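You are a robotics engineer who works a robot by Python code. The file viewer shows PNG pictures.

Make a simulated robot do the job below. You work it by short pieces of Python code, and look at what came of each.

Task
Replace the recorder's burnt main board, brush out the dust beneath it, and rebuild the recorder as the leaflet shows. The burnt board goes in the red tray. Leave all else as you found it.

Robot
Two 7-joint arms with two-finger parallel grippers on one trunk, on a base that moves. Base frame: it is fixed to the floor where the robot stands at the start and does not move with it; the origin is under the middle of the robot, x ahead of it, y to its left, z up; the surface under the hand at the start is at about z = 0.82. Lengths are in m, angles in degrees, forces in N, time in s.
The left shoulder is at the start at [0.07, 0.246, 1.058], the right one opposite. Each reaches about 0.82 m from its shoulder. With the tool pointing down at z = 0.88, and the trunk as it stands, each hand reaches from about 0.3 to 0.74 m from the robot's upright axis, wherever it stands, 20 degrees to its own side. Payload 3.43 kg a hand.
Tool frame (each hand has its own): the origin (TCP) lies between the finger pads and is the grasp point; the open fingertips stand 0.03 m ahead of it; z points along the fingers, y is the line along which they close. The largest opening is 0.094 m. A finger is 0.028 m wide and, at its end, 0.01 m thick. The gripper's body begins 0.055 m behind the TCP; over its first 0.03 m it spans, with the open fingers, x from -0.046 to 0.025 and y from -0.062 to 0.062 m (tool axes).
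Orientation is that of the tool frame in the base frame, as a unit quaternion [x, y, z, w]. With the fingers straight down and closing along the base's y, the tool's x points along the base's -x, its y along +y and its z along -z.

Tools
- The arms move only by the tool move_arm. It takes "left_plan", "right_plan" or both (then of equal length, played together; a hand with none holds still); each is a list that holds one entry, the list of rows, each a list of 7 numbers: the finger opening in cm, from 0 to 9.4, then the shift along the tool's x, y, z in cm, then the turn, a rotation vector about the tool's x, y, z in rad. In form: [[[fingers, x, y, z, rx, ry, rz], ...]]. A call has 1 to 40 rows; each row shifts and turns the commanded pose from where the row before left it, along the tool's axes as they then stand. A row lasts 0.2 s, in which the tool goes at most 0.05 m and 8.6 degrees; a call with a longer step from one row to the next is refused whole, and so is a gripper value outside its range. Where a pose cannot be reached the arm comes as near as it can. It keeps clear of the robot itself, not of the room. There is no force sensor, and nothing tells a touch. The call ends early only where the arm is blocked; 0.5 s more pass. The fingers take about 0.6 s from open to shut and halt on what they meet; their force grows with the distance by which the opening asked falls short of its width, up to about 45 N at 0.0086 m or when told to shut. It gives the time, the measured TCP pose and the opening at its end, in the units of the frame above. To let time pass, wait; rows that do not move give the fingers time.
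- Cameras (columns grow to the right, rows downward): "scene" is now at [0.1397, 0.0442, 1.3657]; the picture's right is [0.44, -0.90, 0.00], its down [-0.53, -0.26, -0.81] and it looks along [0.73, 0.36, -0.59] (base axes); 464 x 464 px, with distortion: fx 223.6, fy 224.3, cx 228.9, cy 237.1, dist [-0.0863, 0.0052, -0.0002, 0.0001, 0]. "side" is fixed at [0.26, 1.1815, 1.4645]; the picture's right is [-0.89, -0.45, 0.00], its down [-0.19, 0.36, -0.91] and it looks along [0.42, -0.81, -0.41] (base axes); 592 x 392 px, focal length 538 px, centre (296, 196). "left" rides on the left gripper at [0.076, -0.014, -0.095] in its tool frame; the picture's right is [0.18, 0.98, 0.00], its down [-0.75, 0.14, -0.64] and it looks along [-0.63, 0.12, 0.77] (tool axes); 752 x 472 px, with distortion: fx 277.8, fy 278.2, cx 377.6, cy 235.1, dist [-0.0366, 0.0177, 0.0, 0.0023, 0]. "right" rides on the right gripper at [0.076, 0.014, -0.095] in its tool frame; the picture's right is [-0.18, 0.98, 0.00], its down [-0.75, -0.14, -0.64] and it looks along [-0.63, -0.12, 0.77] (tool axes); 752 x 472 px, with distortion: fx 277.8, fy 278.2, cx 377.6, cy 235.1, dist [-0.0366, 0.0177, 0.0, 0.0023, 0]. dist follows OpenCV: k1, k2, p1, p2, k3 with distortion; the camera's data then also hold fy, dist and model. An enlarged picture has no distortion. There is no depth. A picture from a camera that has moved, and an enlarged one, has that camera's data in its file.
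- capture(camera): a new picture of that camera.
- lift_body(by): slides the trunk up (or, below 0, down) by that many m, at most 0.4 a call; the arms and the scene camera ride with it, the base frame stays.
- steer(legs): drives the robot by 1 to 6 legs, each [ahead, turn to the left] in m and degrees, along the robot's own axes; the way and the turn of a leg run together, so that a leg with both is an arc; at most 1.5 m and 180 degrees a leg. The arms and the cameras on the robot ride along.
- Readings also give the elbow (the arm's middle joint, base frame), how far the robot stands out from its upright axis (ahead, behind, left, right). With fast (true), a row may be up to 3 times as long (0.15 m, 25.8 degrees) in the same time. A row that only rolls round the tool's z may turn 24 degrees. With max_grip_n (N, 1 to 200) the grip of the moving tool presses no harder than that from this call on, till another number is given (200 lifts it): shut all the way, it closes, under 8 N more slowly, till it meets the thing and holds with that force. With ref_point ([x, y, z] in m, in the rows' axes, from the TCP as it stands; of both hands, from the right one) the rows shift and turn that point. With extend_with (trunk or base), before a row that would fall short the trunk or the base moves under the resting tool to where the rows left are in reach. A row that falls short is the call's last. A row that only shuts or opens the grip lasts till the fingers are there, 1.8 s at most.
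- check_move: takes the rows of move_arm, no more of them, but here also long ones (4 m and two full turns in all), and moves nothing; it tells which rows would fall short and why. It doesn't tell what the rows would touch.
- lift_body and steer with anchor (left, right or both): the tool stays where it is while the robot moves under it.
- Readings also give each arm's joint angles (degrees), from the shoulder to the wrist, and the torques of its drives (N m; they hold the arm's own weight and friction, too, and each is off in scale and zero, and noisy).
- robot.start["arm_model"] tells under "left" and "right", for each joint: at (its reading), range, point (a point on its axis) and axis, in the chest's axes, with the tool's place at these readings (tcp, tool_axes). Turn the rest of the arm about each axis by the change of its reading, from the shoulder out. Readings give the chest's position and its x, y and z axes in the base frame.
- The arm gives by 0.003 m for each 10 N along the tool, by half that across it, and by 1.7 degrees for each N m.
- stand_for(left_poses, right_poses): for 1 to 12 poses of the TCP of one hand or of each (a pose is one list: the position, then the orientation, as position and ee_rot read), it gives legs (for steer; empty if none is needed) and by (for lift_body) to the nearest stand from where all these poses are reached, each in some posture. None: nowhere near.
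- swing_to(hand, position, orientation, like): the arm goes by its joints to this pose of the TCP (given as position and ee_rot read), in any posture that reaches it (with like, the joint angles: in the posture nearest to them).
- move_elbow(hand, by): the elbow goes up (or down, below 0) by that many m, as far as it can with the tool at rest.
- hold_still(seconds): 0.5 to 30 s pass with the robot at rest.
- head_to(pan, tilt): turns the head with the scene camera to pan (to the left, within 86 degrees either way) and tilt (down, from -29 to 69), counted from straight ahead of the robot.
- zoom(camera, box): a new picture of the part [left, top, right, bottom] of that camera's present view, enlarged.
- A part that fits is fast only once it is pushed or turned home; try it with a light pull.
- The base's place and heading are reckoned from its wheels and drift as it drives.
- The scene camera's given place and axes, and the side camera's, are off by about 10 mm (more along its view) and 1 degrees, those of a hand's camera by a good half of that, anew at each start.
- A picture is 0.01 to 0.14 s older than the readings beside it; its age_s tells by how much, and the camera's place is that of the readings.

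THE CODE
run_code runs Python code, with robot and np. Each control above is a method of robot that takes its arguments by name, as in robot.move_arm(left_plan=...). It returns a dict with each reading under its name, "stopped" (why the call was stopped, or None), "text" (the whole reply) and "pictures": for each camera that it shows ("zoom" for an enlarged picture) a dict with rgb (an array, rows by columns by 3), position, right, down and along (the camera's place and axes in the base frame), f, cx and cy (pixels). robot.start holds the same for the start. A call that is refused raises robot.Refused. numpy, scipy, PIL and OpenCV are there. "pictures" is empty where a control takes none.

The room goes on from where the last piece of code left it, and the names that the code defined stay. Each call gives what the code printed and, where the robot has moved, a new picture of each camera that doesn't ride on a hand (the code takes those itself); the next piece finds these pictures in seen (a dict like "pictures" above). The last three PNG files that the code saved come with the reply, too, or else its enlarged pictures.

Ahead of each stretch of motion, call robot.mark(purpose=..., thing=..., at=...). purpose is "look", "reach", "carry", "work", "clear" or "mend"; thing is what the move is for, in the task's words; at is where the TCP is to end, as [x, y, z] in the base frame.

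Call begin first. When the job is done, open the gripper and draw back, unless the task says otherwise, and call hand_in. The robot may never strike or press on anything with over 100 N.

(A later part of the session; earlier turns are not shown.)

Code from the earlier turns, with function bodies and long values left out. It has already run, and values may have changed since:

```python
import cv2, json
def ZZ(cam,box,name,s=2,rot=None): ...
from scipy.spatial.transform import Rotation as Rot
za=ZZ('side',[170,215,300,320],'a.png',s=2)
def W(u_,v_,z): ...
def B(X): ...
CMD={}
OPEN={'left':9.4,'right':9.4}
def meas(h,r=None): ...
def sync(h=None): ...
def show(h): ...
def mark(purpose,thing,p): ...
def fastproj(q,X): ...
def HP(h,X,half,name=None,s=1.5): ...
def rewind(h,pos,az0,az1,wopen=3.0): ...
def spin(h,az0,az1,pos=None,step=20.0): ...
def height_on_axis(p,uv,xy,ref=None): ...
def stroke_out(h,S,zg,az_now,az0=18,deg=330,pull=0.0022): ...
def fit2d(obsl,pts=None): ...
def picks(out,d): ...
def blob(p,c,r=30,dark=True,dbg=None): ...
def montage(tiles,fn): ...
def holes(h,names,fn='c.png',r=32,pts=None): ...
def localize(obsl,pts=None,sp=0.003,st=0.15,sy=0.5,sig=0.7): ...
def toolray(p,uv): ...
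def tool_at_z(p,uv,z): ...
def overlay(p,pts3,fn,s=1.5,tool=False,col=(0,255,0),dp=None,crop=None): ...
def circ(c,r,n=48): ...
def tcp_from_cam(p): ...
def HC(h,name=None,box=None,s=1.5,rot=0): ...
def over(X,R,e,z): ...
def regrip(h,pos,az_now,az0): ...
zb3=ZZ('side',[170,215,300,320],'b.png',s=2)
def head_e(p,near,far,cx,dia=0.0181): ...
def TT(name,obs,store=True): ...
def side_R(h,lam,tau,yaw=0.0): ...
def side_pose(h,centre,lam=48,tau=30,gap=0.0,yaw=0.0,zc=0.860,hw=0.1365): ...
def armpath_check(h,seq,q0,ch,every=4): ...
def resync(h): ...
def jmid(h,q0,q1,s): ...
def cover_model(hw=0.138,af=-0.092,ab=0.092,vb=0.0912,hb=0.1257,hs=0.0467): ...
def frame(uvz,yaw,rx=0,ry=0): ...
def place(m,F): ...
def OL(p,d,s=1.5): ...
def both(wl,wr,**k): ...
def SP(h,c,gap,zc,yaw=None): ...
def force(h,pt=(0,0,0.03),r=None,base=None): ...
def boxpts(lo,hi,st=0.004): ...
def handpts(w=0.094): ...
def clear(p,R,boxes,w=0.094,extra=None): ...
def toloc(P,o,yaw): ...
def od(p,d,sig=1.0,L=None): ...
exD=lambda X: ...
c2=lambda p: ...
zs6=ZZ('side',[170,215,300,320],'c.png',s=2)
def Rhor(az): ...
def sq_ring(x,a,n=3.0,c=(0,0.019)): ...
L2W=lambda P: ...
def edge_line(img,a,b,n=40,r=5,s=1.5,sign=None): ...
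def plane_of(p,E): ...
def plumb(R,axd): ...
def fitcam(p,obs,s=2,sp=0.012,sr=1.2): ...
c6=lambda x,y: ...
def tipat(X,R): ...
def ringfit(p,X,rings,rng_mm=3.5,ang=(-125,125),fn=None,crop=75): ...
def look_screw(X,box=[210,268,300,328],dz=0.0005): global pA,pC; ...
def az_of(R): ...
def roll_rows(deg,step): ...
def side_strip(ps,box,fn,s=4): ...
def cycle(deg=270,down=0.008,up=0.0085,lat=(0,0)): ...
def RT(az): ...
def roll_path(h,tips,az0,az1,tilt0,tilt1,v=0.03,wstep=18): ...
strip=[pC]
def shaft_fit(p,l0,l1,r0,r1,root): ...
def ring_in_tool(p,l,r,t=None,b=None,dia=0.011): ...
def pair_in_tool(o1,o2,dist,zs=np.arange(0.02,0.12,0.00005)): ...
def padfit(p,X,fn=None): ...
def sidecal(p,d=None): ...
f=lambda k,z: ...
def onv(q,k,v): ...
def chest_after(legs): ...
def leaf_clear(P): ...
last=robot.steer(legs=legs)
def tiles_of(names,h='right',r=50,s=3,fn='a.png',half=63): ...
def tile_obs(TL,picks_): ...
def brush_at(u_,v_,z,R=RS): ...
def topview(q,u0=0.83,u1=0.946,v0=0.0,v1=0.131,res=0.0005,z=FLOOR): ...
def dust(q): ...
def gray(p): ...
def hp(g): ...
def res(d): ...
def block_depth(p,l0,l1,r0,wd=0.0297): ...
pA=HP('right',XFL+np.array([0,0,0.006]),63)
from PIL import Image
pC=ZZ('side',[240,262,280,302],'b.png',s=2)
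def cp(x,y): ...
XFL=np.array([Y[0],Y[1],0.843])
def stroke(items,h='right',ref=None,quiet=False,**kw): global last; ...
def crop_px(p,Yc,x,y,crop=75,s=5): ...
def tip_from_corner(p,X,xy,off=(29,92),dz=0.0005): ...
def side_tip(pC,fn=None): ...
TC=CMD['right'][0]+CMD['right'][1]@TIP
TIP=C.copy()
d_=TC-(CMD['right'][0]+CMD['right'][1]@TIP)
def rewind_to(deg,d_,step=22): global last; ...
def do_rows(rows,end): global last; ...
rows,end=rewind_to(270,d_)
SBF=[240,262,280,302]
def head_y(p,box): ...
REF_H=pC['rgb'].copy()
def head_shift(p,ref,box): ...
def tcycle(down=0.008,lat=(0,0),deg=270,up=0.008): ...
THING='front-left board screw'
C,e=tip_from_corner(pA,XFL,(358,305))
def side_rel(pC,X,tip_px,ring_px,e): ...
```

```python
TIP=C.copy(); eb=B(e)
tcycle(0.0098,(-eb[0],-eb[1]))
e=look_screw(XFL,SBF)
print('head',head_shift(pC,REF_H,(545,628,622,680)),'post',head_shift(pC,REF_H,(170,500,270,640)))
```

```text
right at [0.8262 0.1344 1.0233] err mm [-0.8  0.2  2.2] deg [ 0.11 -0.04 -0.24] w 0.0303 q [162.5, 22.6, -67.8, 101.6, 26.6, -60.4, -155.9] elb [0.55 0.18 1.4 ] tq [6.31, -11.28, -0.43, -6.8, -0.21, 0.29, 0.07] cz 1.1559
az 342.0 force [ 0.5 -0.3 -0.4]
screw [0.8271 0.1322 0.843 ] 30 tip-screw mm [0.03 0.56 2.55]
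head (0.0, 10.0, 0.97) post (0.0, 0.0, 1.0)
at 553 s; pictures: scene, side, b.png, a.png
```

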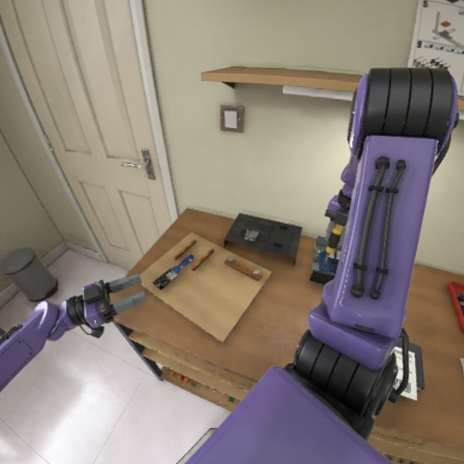

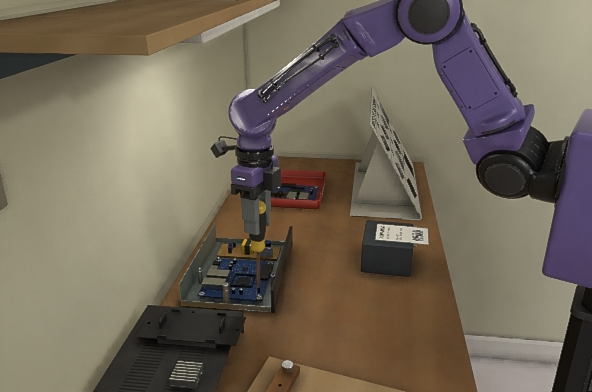

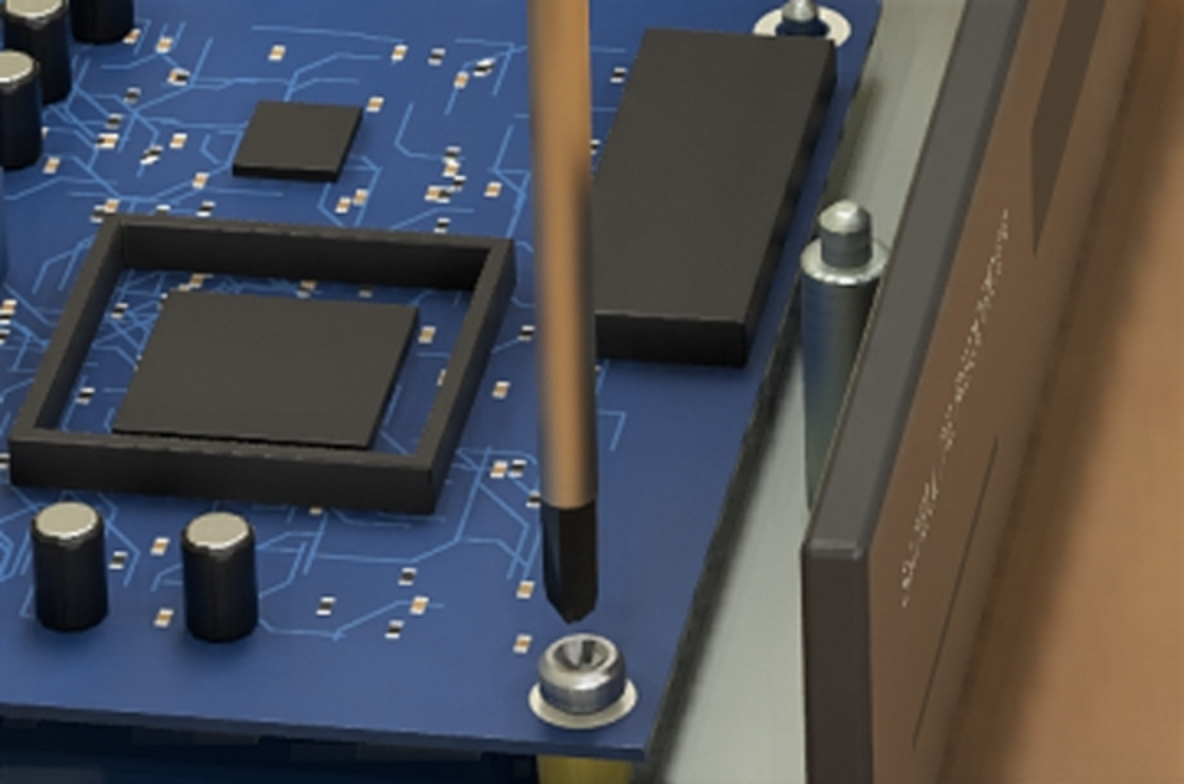

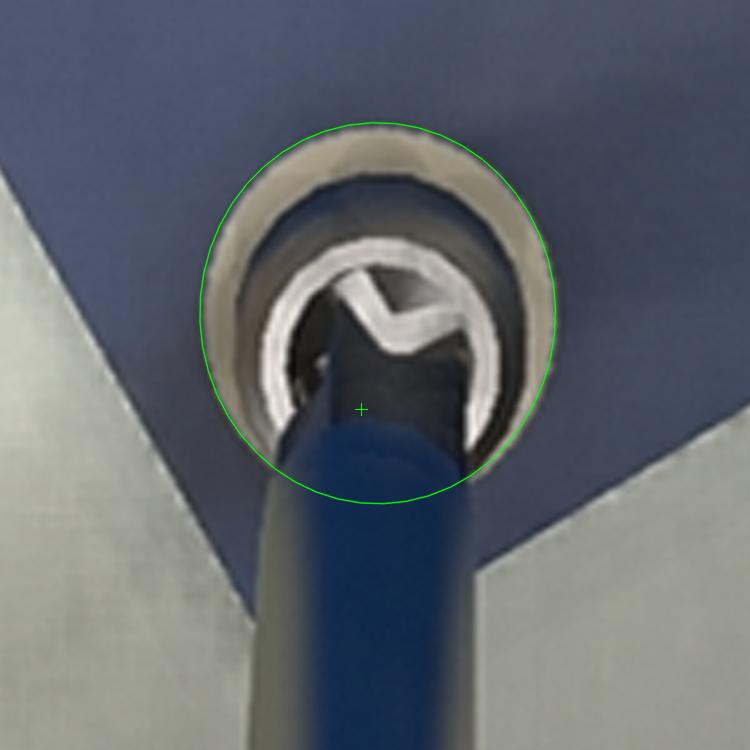

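```python
C,e=tip_from_corner(pA,XFL,(338,300)); side_rel(pC,XFL,(571,616),(583,697),e); eb=B(e)
tcycle(0.0088,(-eb[0]*0.6,-eb[1]*0.6))
e=look_screw(XFL,SBF)
print('head',head_shift(pC,REF_H,(545,628,622,672)),'post',head_shift(pC,REF_H,(170,500,270,640)))
```

```text
tip in tool [0.0035 0.0016 0.178 ] tip-screw [ 1.04 -0.24  2.55]
tip z 0.8458 x residual px 0.2
right at [0.8248 0.1339 1.0214] err mm [-1.6 -0.5  1.7] deg [ 0.15  0.07 -0.47] w 0.0303 q [162.3, 22.5, -68.1, 101.9, 27.0, -60.1, -156.4] elb [0.55 0.18 1.4 ] tq [5.96, -11.4, -0.39, -6.8, -0.26, 0.26, 0.16] cz 1.1559
az 342.0 force [ 0.4 -0.5 -0.3]
screw [0.8276 0.1317 0.843 ] 30 tip-screw mm [-0.85 -0.    0.95]
head (0.5, 15.0, 0.96) post (0.0, 0.0, 1.0)
at 561 s; pictures: scene, side, b.png, a.png
```

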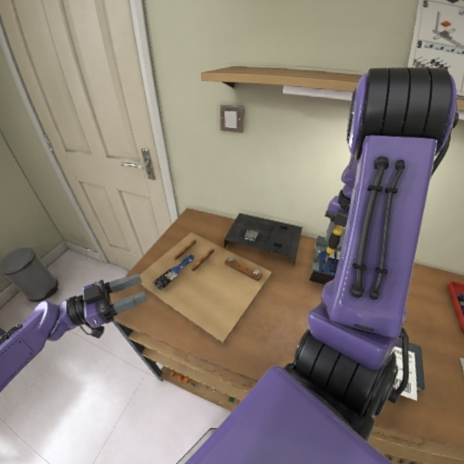

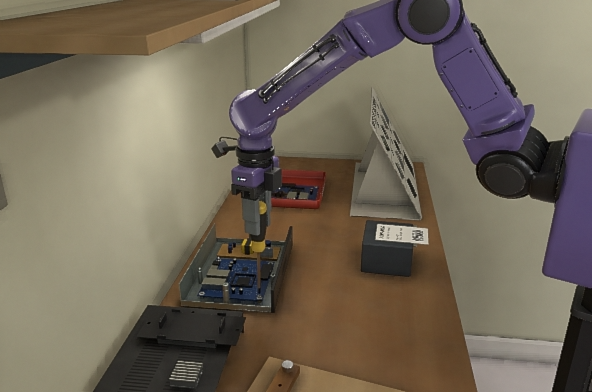

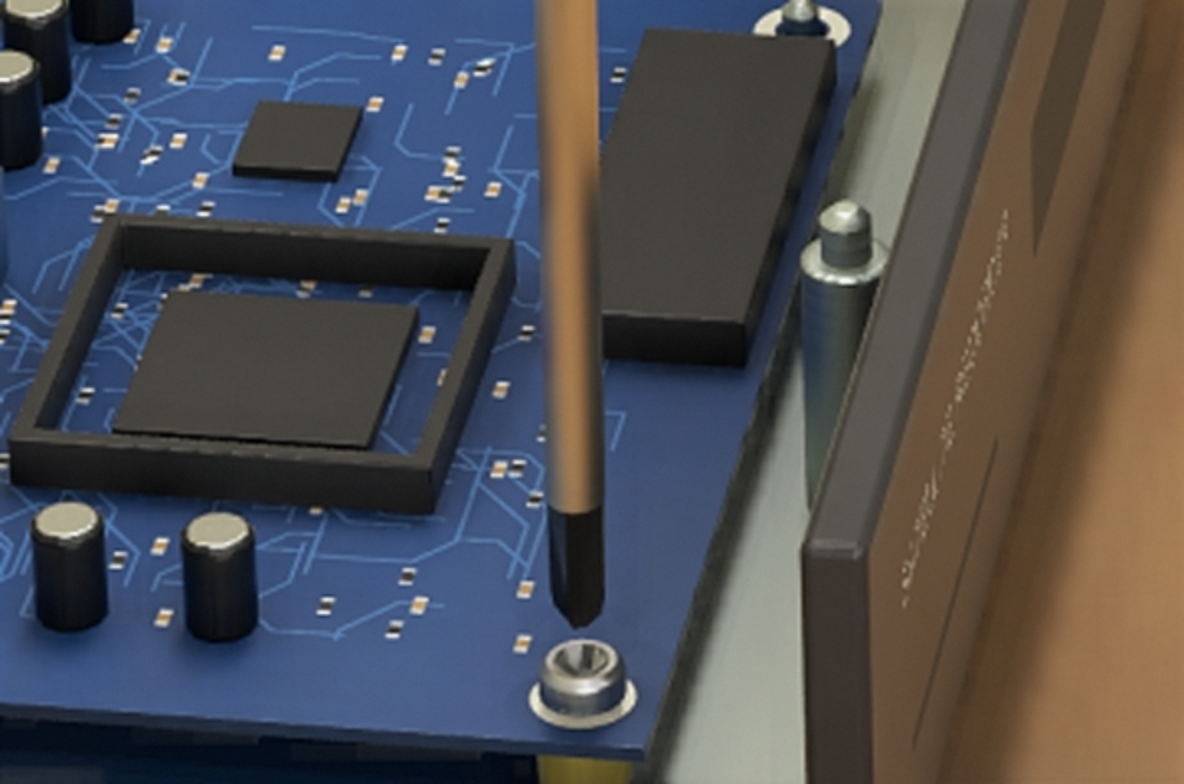

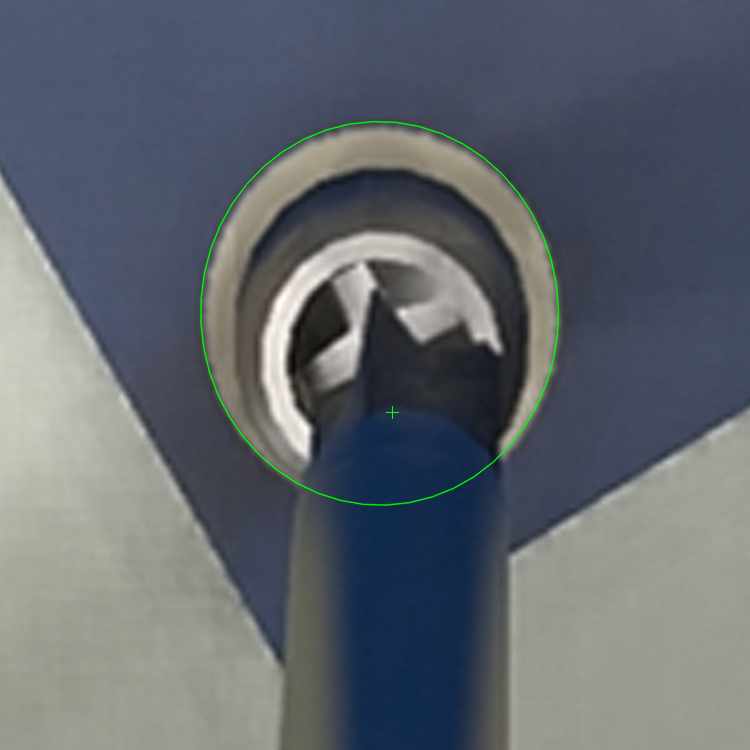

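```python
def walk(name,o,depth=0):
    if isinstance(o,dict):
        if 'rgb' in o:
            if np.linalg.norm(np.array(o['position'])-np.array([0.26,1.1815,1.4645]))<0.03 and o['f']>1500: print(name,o['rgb'].shape,round(o['f']),fastproj(sidecal(o),np.array([XFL[0],XFL[1],0.84])).round())
        elif depth<2:
            for k,v in list(o.items())[:50]: walk(name+'['+repr(k)+']',v,depth+1)
    elif isinstance(o,(list,tuple)) and depth<2:
        for k,v in enumerate(o[:50]): walk(name+'['+str(k)+']',v,depth+1)
for k_,v_ in list(globals().items()):
    if not k_.startswith('_'): walk(k_,v_)
import os; print(os.listdir('.'))
im=Image.fromarray(pC['rgb']).crop((255,300,330,375)).resize((900,900),Image.BICUBIC); im.save('a.png')
```

```text
za (392, 592, 3) 2010 [[388. 302.]]
zc (392, 592, 3) 3036 [[ 252. -150.]]
zb2 (392, 592, 3) 2010 [[388. 302.]]
zb3 (392, 592, 3) 2010 [[388. 302.]]
zs2 (392, 592, 3) 2010 [[388. 302.]]
zs3 (392, 592, 3) 2010 [[388. 302.]]
zs4 (392, 592, 3) 2010 [[388. 302.]]
zs5 (392, 592, 3) 2010 [[388. 302.]]
zs6 (392, 592, 3) 2010 [[388. 302.]]
pD2 (392, 592, 3) 2111 [[-332.   15.]]
pC (392, 592, 3) 5277 [[293. 332.]]
qC (392, 592, 3) 2639 [[428. 289.]]
strip[0] (392, 592, 3) 3518 [[523. 332.]]
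strip[1] (392, 592, 3) 3518 [[523. 332.]]
strip[2] (392, 592, 3) 3518 [[523. 332.]]
strip[3] (392, 592, 3) 3518 [[523. 332.]]
strip[4] (392, 592, 3) 3518 [[523. 332.]]
strip[5] (392, 592, 3) 3518 [[523. 332.]]
strip[6] (392, 592, 3) 3518 [[523. 332.]]
strip[7] (392, 592, 3) 3518 [[523. 332.]]
pT (392, 592, 3) 2815 [[138. 815.]]
pD0 (392, 592, 3) 2639 [[441. 298.]]
qD (392, 592, 3) 2639 [[428. 289.]]
q2 (392, 592, 3) 2111 [[-343.    8.]]
qs (392, 592, 3) 5277 [[267. 313.]]
['now.json', '.link', '.new', 'a.png', '.mark', 'c.png', '.shown', 'printed.txt', 'pics', 'b.png']
at 561 s; pictures: a.png
```

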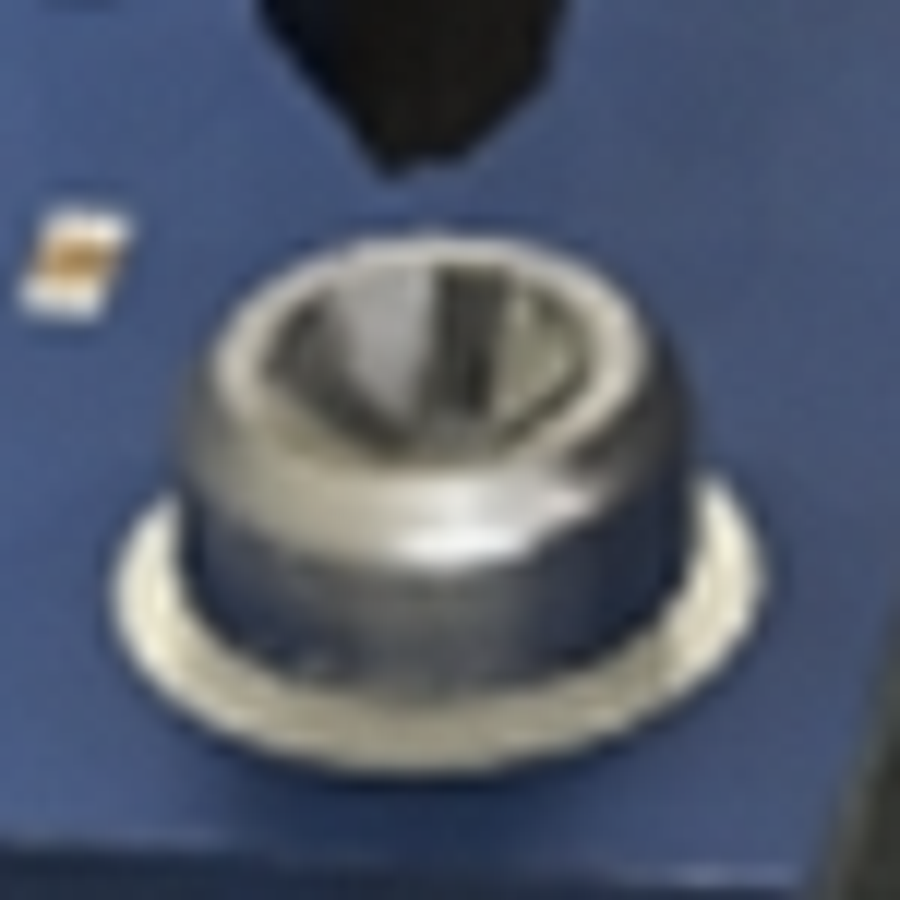

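```python
now=robot.zoom(camera='side',box=[170,235,290,315])['pictures']['zoom']; print(now['f'])
def remap(p,X,half=0.009,n=360):
    q=sidecal(p); c=fastproj(q,X)[0]; k=p['f']/5277*4.9*1000*half/(n/2)
    M=np.array([[k,0,c[0]-k*n/2],[0,k,c[1]-k*n/2]]); return cv2.warpAffine(p['rgb'],M,(n,n),flags=cv2.INTER_CUBIC|cv2.WARP_INVERSE_MAP)
Xr=np.array([XFL[0],XFL[1],0.838])
Image.fromarray(np.vstack([np.hstack([remap(p,Xr) for p in (za,zb3,zs6)]),np.hstack([remap(p,Xr) for p in (strip[0],now,pC)])])).save('a.png')
```

```text
2638.7
at 561 s; pictures: a.png
```

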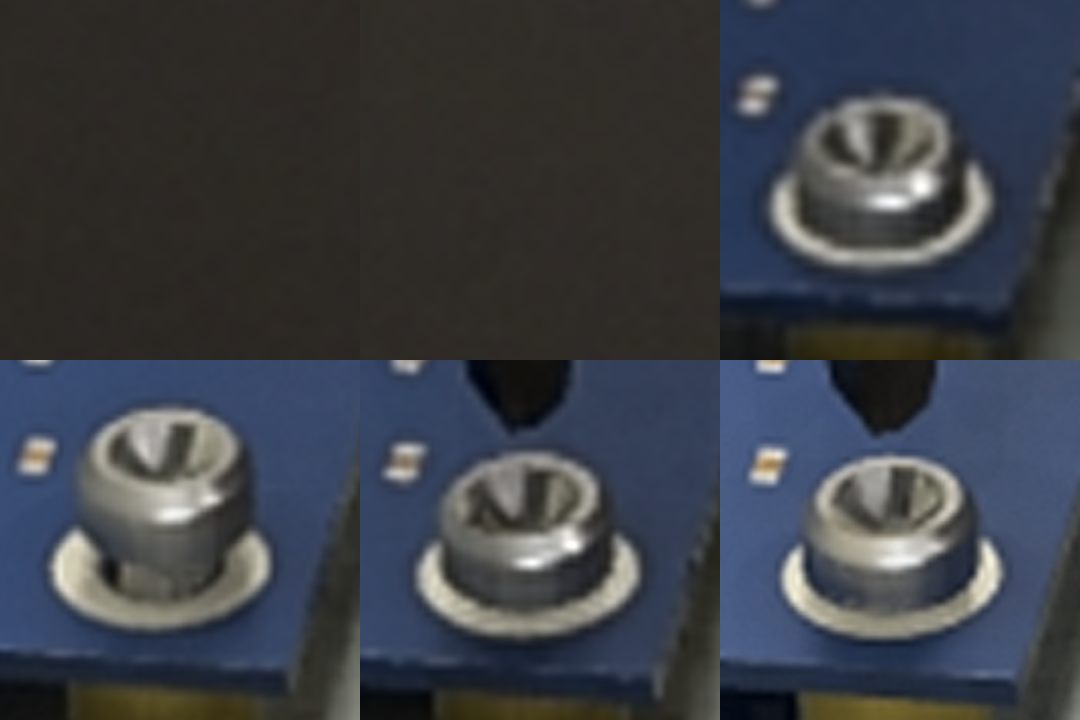

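```python
C,e=tip_from_corner(pA,XFL,(375,290),off=(24,93)); side_rel(pC,XFL,(578,622),(583,697),e); eb=B(e)
tq7_free=last['right_joint torques'][6]
mark('work',THING,CMD['right'][0]-np.array([0,0,0.009]))
stroke([('move',W(-eb[0]*0.6,-eb[1]*0.6,-0.003),1),('move',[0,0,-0.0058],2),('roll',-190,16,-0.0004)])
pC=ZZ('side',SBF,'b.png',s=2)
print('head',head_shift(pC,REF_H,(538,655,628,690)),'post',head_shift(pC,REF_H,(170,500,270,640)),'tq7',last['right_joint torques'][6],tq7_free)
```

```text
tip in tool [0.0038 0.0017 0.178 ] tip-screw [ 0.42 -0.99  0.94]
tip z 0.8446 x residual px -0.5
right at [0.8287 0.1292 1.0155] err mm [-0.7 -1.9  5. ] deg [-0.09 -0.21 -0.21] w 0.0303 q [132.8, 15.6, -78.5, 101.2, 70.5, -74.6, 12.1] elb [0.57 0.3  1.34] tq [7.91, -6.06, -3.32, -3.64, 0.07, 0.03, 0.2] cz 1.1571
az 152.0 force [-0.1 -0.4 -3.3]
head (0.5, 19.0, 0.86) post (0.0, 0.0, 1.0) tq7 0.2 0.16
at 565 s; pictures: scene, side, b.png
```

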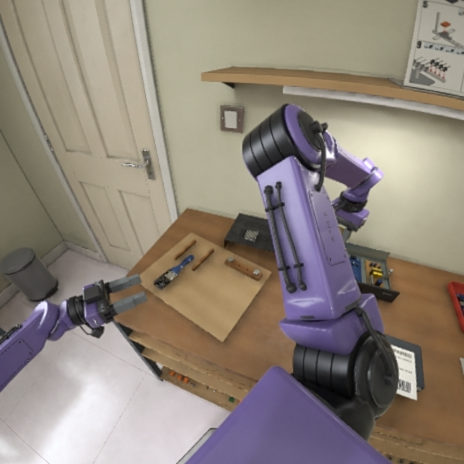

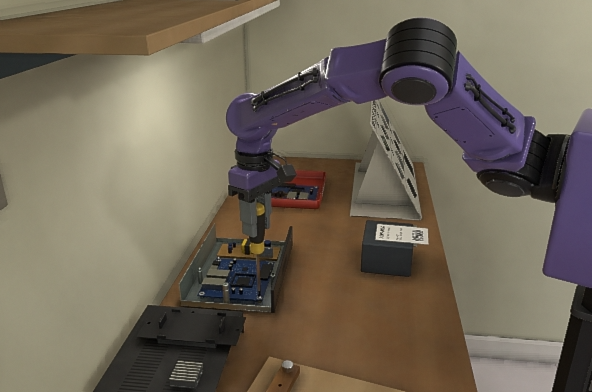

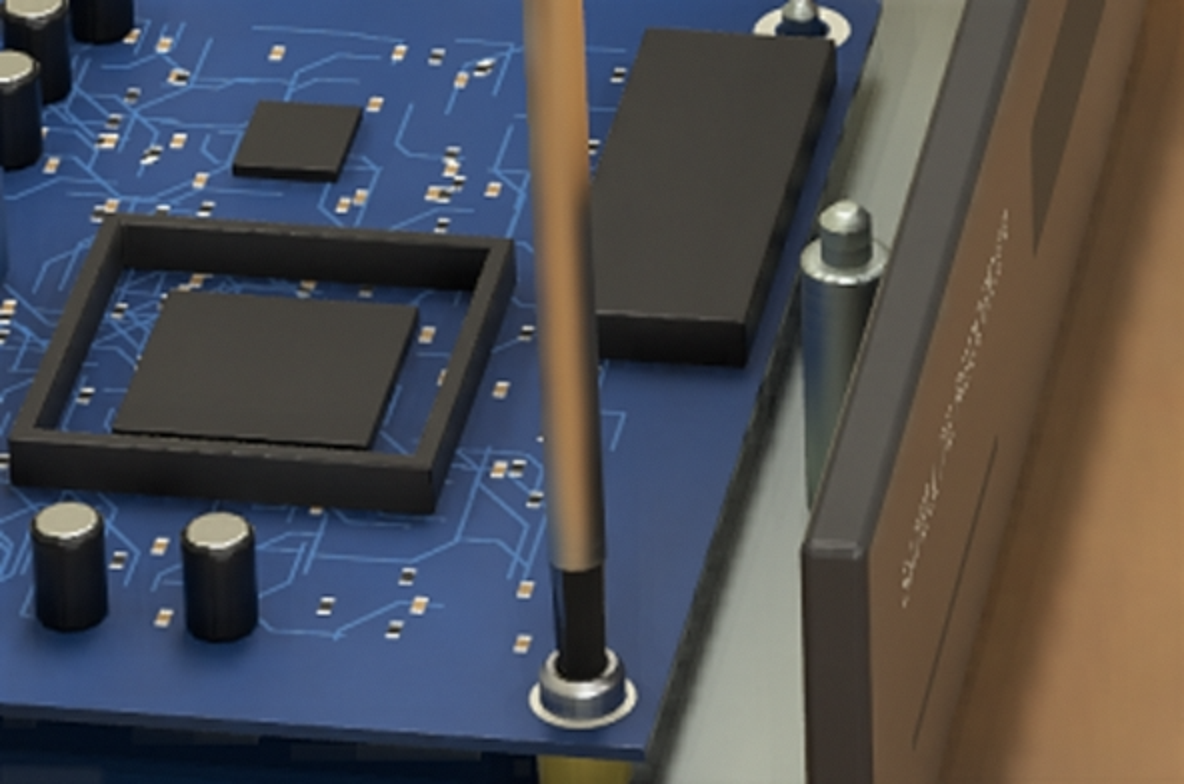

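```python
def snug(first,step,nmax,box,ref,post,t0,lim=0.18,h='right'):
    global pC
    tot=0
    for k in range(nmax):
        a=first if k==0 else step
        p,R=CMD[h]; c=p+R@TIP; n=int(np.ceil(a/13)); rows=[[float(OPEN[h]),0,0,0,0,0,float(np.radians(a/n))]]*n
        Rn=R@Rot.from_euler('z',a,degrees=True).as_matrix()
        r=robot.move_arm(**{h+'_plan':[rows]},ref_point=[float(x) for x in TIP]); globals()['last']=r; CMD[h]=(c-Rn@TIP,Rn); tot+=a
        pC=robot.zoom(camera='side',box=box)['pictures']['zoom']; sh=head_shift(pC,ref,post); tq=r[h+'_joint torques'][6]
        print(tot,'az',round(az_of(Rn)),'meas',round(az_of(meas(h)[1]),1),'tq7',tq,'post',sh,'w',r[h+'_width'],'q7',r[h+'_joint angles'][6],r['stopped'])
        if r['stopped'] or abs(tq-t0)>lim or max(abs(sh[0]),abs(sh[1]))>1.0: break
    return tot
mark('work',THING,CMD['right'][0])
tot=snug(40,9,11,SBF,REF_H,(170,500,270,640),0.19)
pC=ZZ('side',SBF,'b.png',s=2); print('head',head_shift(pC,REF_H,(538,655,628,690)))
```

```text
40 az 112 meas 111.8 tq7 0.2 post (0.0, 0.0, 1.0) w 0.0303 q7 51.3 None
49 az 103 meas 102.9 tq7 0.21 post (0.0, 0.0, 1.0) w 0.0302 q7 59.5 None
58 az 94 meas 93.6 tq7 0.22 post (0.0, 0.0, 1.0) w 0.0302 q7 69.2 None
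67 az 85 meas 84.7 tq7 0.12 post (0.0, 0.0, 1.0) w 0.0303 q7 77.7 None
76 az 76 meas 75.5 tq7 0.16 post (0.0, 0.0, 1.0) w 0.0302 q7 86.8 None
85 az 67 meas 66.7 tq7 0.12 post (0.0, 0.0, 1.0) w 0.0302 q7 95.5 None
94 az 58 meas 57.9 tq7 0.2 post (0.0, 0.0, 1.0) w 0.0302 q7 104.6 None
103 az 49 meas 48.7 tq7 0.18 post (0.0, 0.0, 1.0) w 0.0302 q7 113.4 None
112 az 40 meas 39.9 tq7 0.17 post (0.0, 0.0, 1.0) w 0.0302 q7 122.3 None
121 az 31 meas 30.8 tq7 0.16 post (0.0, 0.0, 1.0) w 0.0302 q7 131.3 None
130 az 22 meas 21.9 tq7 0.17 post (0.0, 0.0, 1.0) w 0.0302 q7 140.3 None
head (0.5, 21.5, 0.84)
at 574 s; pictures: scene, side, b.png
```

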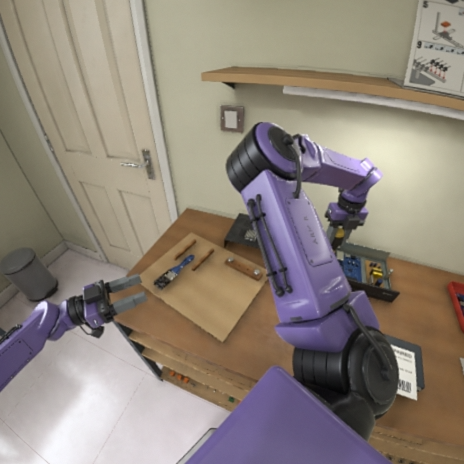

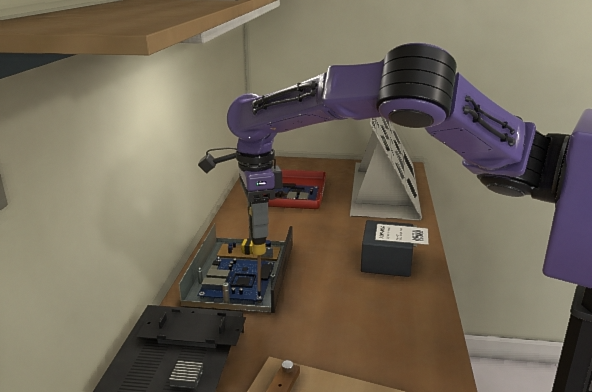

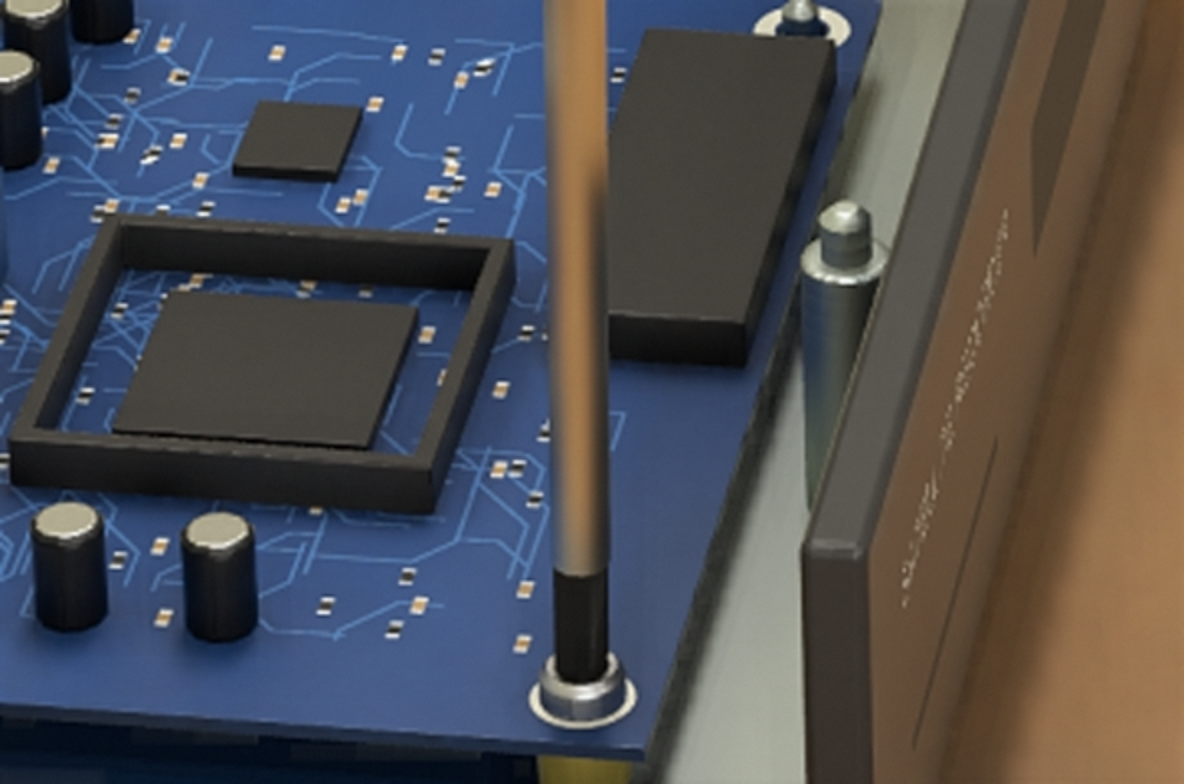

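```python
now=robot.zoom(camera='side',box=[170,235,290,315])['pictures']['zoom']
Image.fromarray(np.hstack([remap(p,Xr,half=0.008,n=480) for p in (zs6,now,pC)])).save('a.png')
print([l for l in last['text'].split('\n') if 'allow' in l], robot.start['arm_model']['right']['joints'][6] if 'joints' in robot.start['arm_model']['right'] else robot.start['arm_model']['right'].keys())
pA=HP('right',XFL,63); ringfit(pA,XFL,[(0.0055,0.8361,1)],fn='b.png')
```

```text
["right joints allow a turn about the tool's z of: [30.0, -340.0]"] dict_keys(['at', 'range', 'point', 'axis', 'slides', 'tcp', 'tool_axes'])
at 574 s; pictures: a.png, b.png
```

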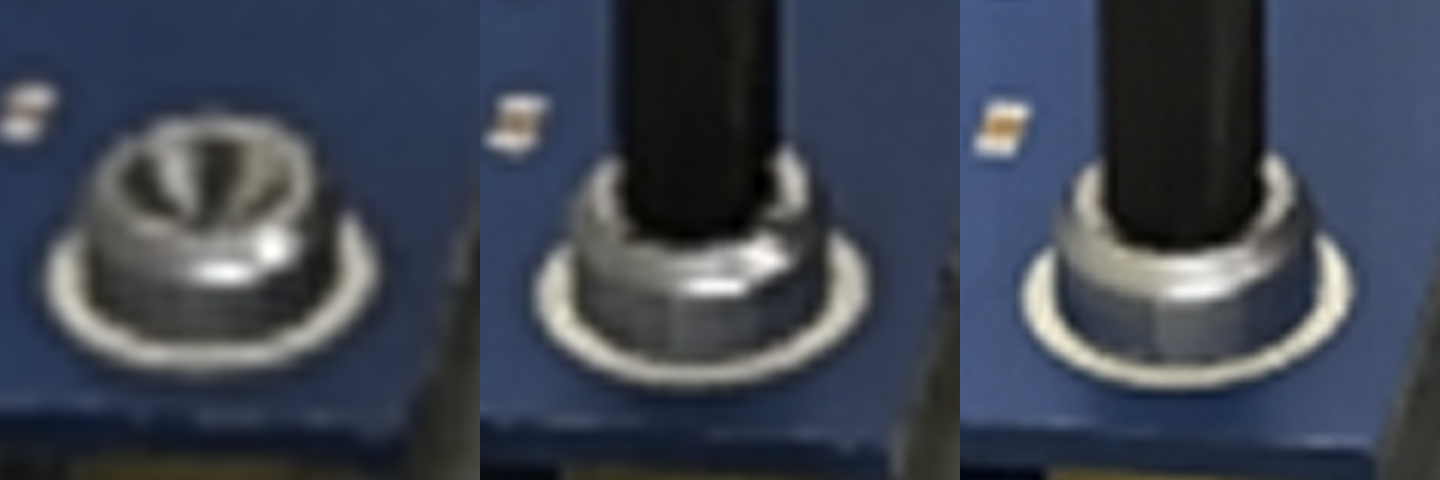

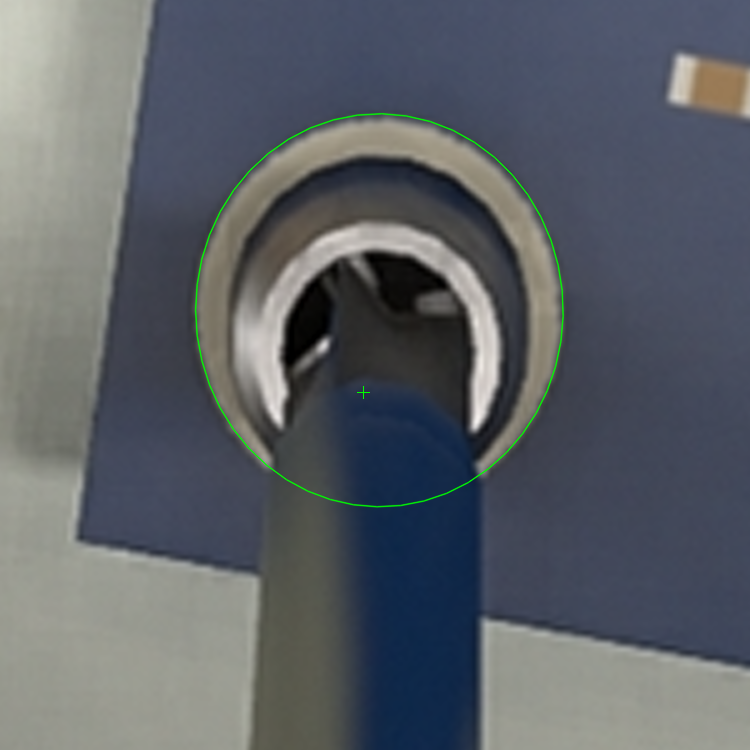

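```python
mark('work',THING,CMD['right'][0])
tot=snug(9,9,3,SBF,REF_H,(170,500,270,640),0.18)
pC=ZZ('side',SBF,'b.png',s=2); print('head',head_shift(pC,REF_H,(538,655,628,690)))
print([l for l in last['text'].split('\n') if 'allow' in l])
```

```text
9 az 13 meas 12.6 tq7 0.2 post (0.0, 0.0, 1.0) w 0.0302 q7 149.8 None
18 az 4 meas 3.7 tq7 0.25 post (0.0, 0.0, 1.0) w 0.0302 q7 158.5 None
27 az 355 meas 355.0 tq7 0.14 post (0.0, 0.0, 1.0) w 0.0302 q7 167.4 None
head (0.5, 21.5, 0.84)
["right joints allow a turn about the tool's z of: [0.0, -360.0]"]
at 576 s; pictures: scene, side, b.png
```

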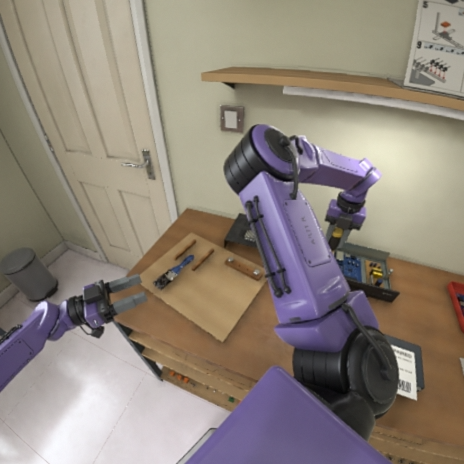

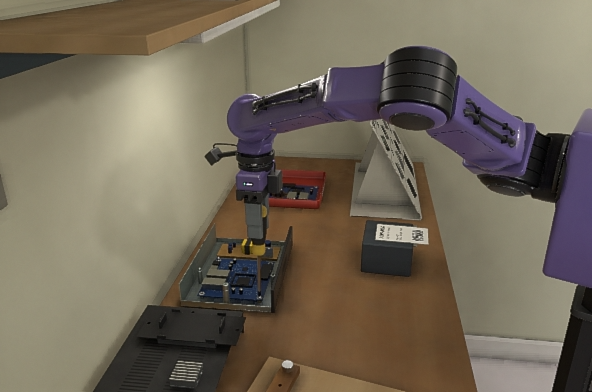

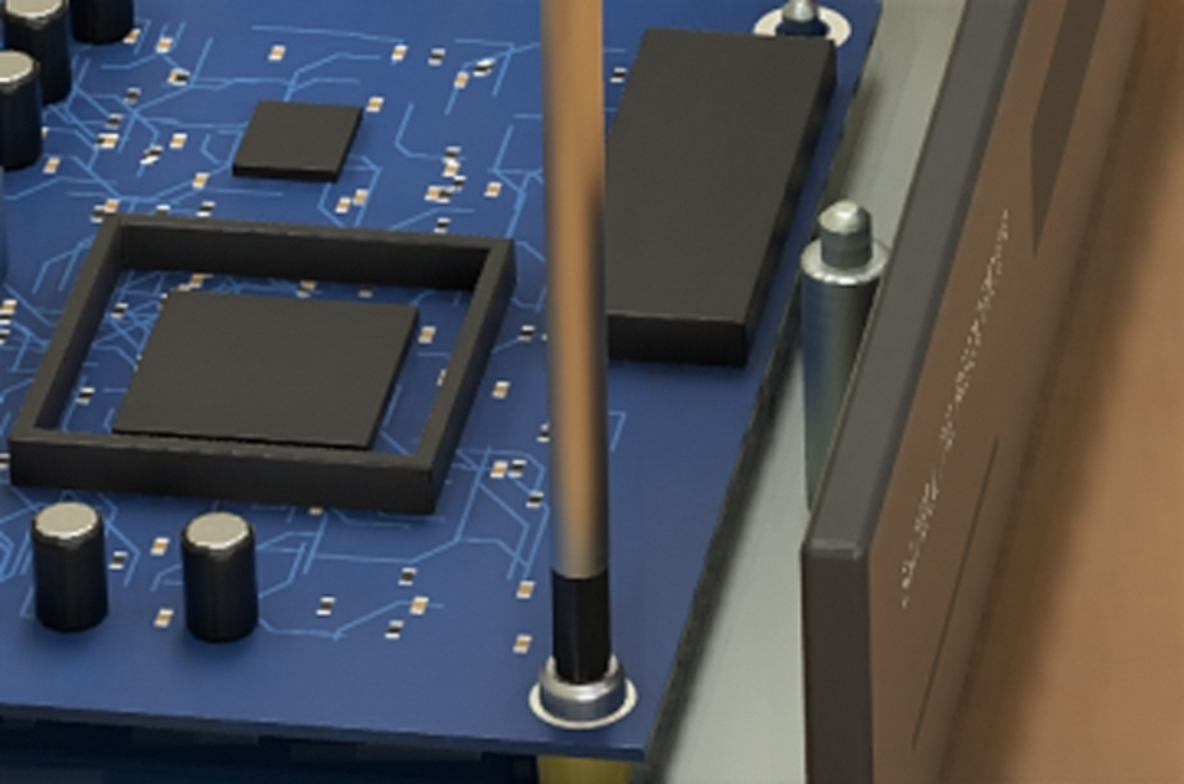

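```python
mark('work',THING,CMD['right'][0]+np.array([0,0,0.009]))
stroke([('move',[0,0,0.0088],2),('roll',180,22)])
e=look_screw(XFL,SBF)
```

```text
right at [0.8299 0.1325 1.0226] err mm [-0.2  0.7  3.3] deg [-0.09  0.14 -0.48] w 0.0302 q [135.8, 15.6, -77.8, 100.7, 66.7, -74.0, -8.4] elb [0.56 0.29 1.35] tq [8.22, -8.76, -5.01, -5.85, -0.18, 0.02, 0.15] cz 1.158
az 175.0 force [-0.3 -1.1  4.4]
screw [0.8278 0.1323 0.843 ] 30 tip-screw mm [0.55 0.19 0.3 ]
at 579 s; pictures: scene, side, b.png, a.png
```

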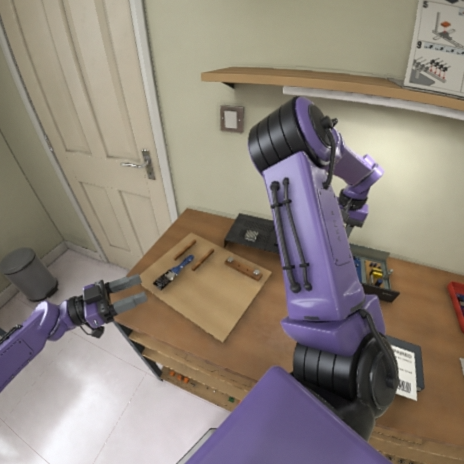

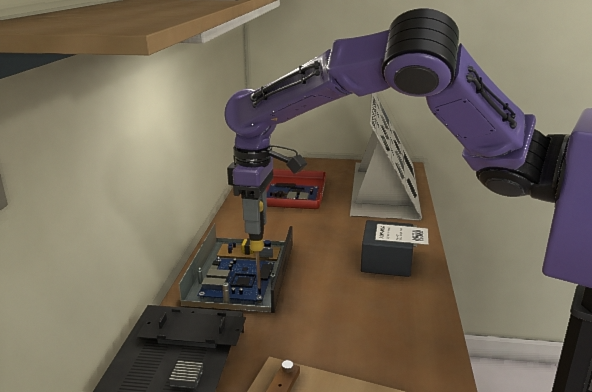

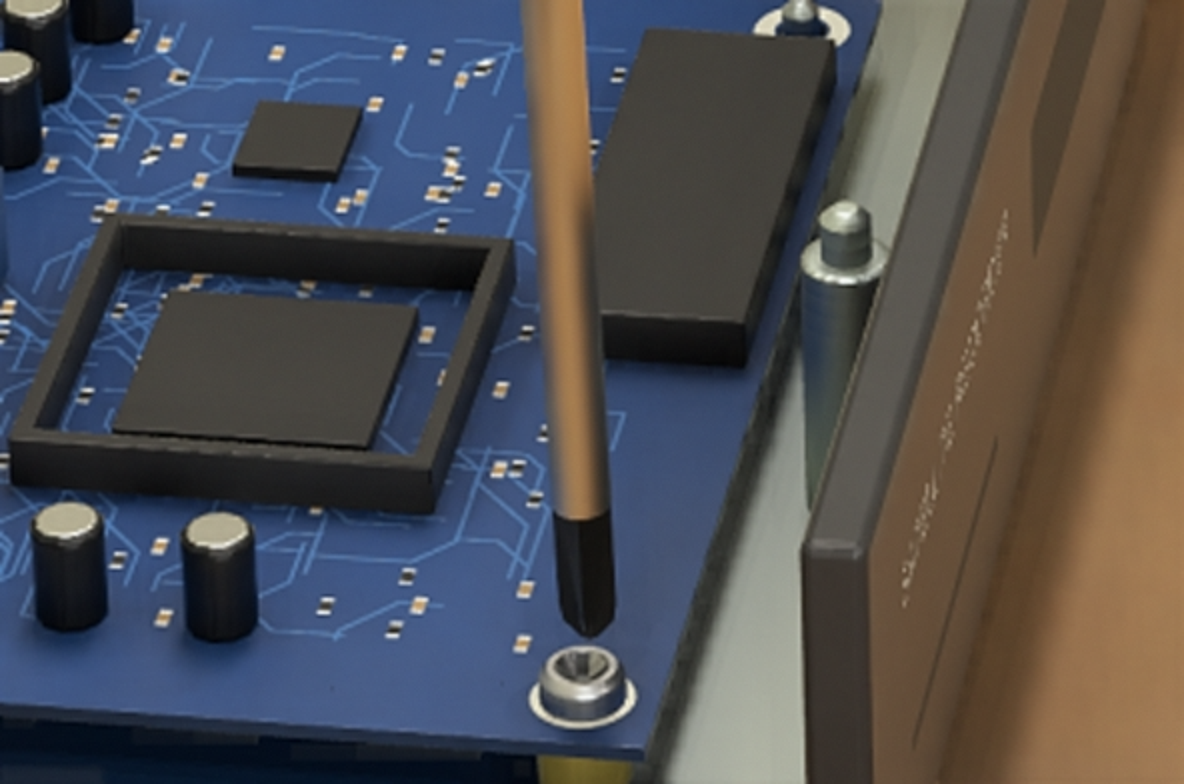

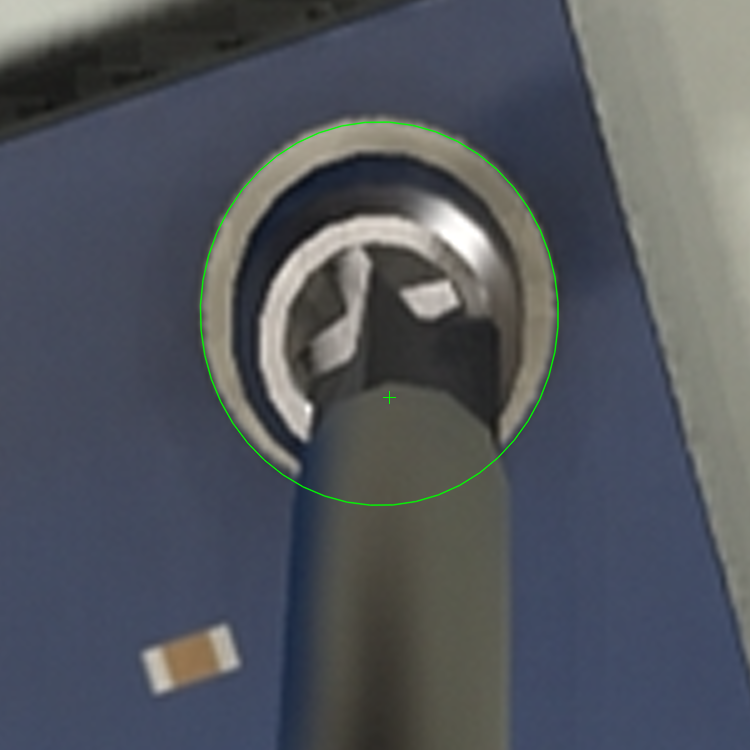

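```python
C,e=tip_from_corner(pA,XFL,(372,258),off=(26,93)); side_rel(pC,XFL,(587,631),(583,697),e); eb=B(e)
mark('work',THING,CMD['right'][0]-np.array([0,0,0.0085]))
stroke([('move',W(-eb[0]*0.7,-eb[1]*0.7,-0.003),1),('move',[0,0,-0.0058],2)])
tot=snug(12,9,10,SBF,REF_H,(170,500,270,640),0.18)
pC=ZZ('side',SBF,'b.png',s=2); print('head',head_shift(pC,REF_H,(538,655,628,690)))
pA=HP('right',XFL,63); ringfit(pA,XFL,[(0.0055,0.8361,1)],fn='a.png')
```

```text
tip in tool [0.0042 0.0018 0.178 ] tip-screw [-1.34  1.05  0.3 ]
tip z 0.845 x residual px -4.3
right at [0.8288 0.1296 1.014 ] err mm [-2.2 -1.5  3.5] deg [-0.27 -0.17 -0.01] w 0.0302 q [135.3, 16.1, -77.1, 101.0, 66.7, -72.2, -9.7] elb [0.57 0.29 1.34] tq [7.13, -7.73, -3.15, -3.62, -0.11, -0.15, 0.11] cz 1.1583
az 175.0 force [-0.8 -0.5 -2.2]
12 az 163 meas 162.9 tq7 0.19 post (0.0, 0.0, 1.0) w 0.0302 q7 1.9 None
21 az 154 meas 154.0 tq7 0.22 post (0.0, 0.0, 1.0) w 0.0302 q7 10.6 None
30 az 145 meas 144.9 tq7 0.27 post (0.0, 0.0, 1.0) w 0.0302 q7 19.3 None
39 az 136 meas 136.0 tq7 0.33 post (0.0, 0.0, 1.0) w 0.0302 q7 28.3 None
48 az 127 meas 127.1 tq7 0.4 post (0.0, 0.0, 1.0) w 0.0303 q7 36.7 None
head (0.0, 22.0, 0.86)
at 583 s; pictures: scene, side, b.png, a.png
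```

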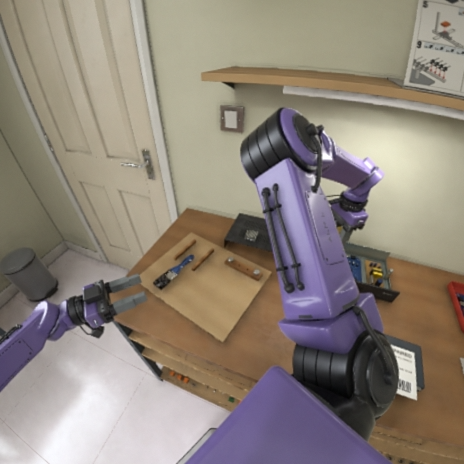

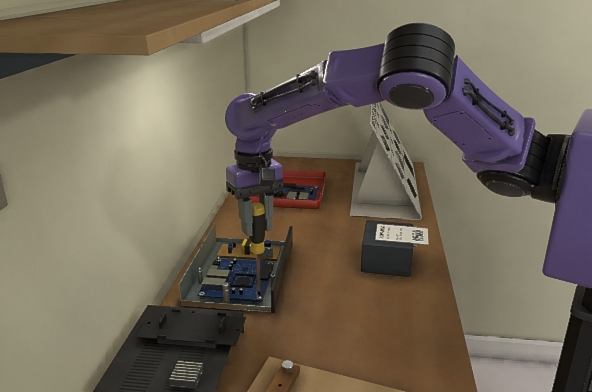

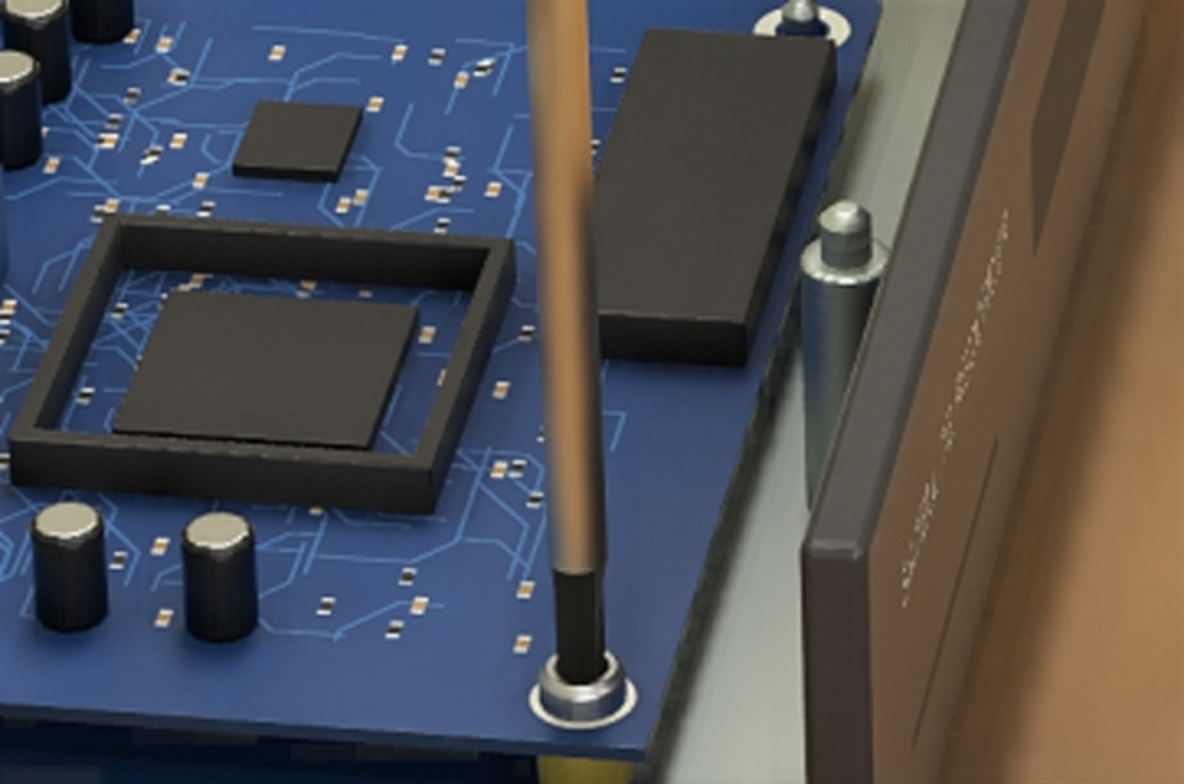

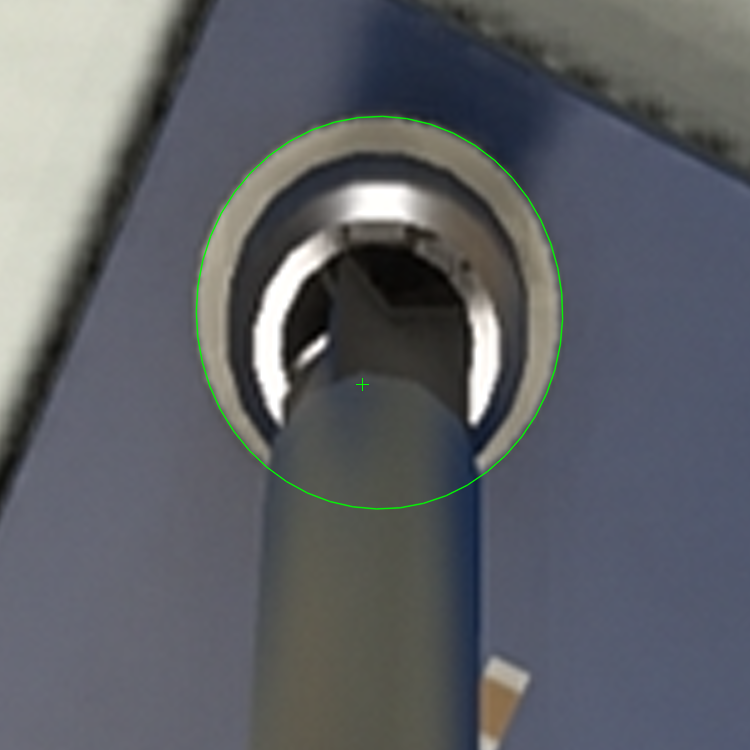

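```python
mark('work',THING,CMD['right'][0])
tot=snug(8,8,4,SBF,REF_H,(170,500,270,640),0.18,lim=0.40)
pC=ZZ('side',SBF,'b.png',s=2); print('head',head_shift(pC,REF_H,(538,655,628,690)))
pA=HP('right',XFL,63); ringfit(pA,XFL,[(0.0055,0.8361,1)],fn='a.png')
```

```text
8 az 119 meas 119.2 tq7 0.37 post (0.0, 0.0, 1.0) w 0.0303 q7 44.1 None
16 az 111 meas 111.3 tq7 0.49 post (0.0, 0.0, 1.0) w 0.0303 q7 52.0 None
24 az 103 meas 103.9 tq7 0.64 post (0.0, 0.0, 1.0) w 0.0303 q7 59.3 None
head (0.0, 22.5, 0.83)
at 586 s; pictures: scene, side, b.png, a.png
```

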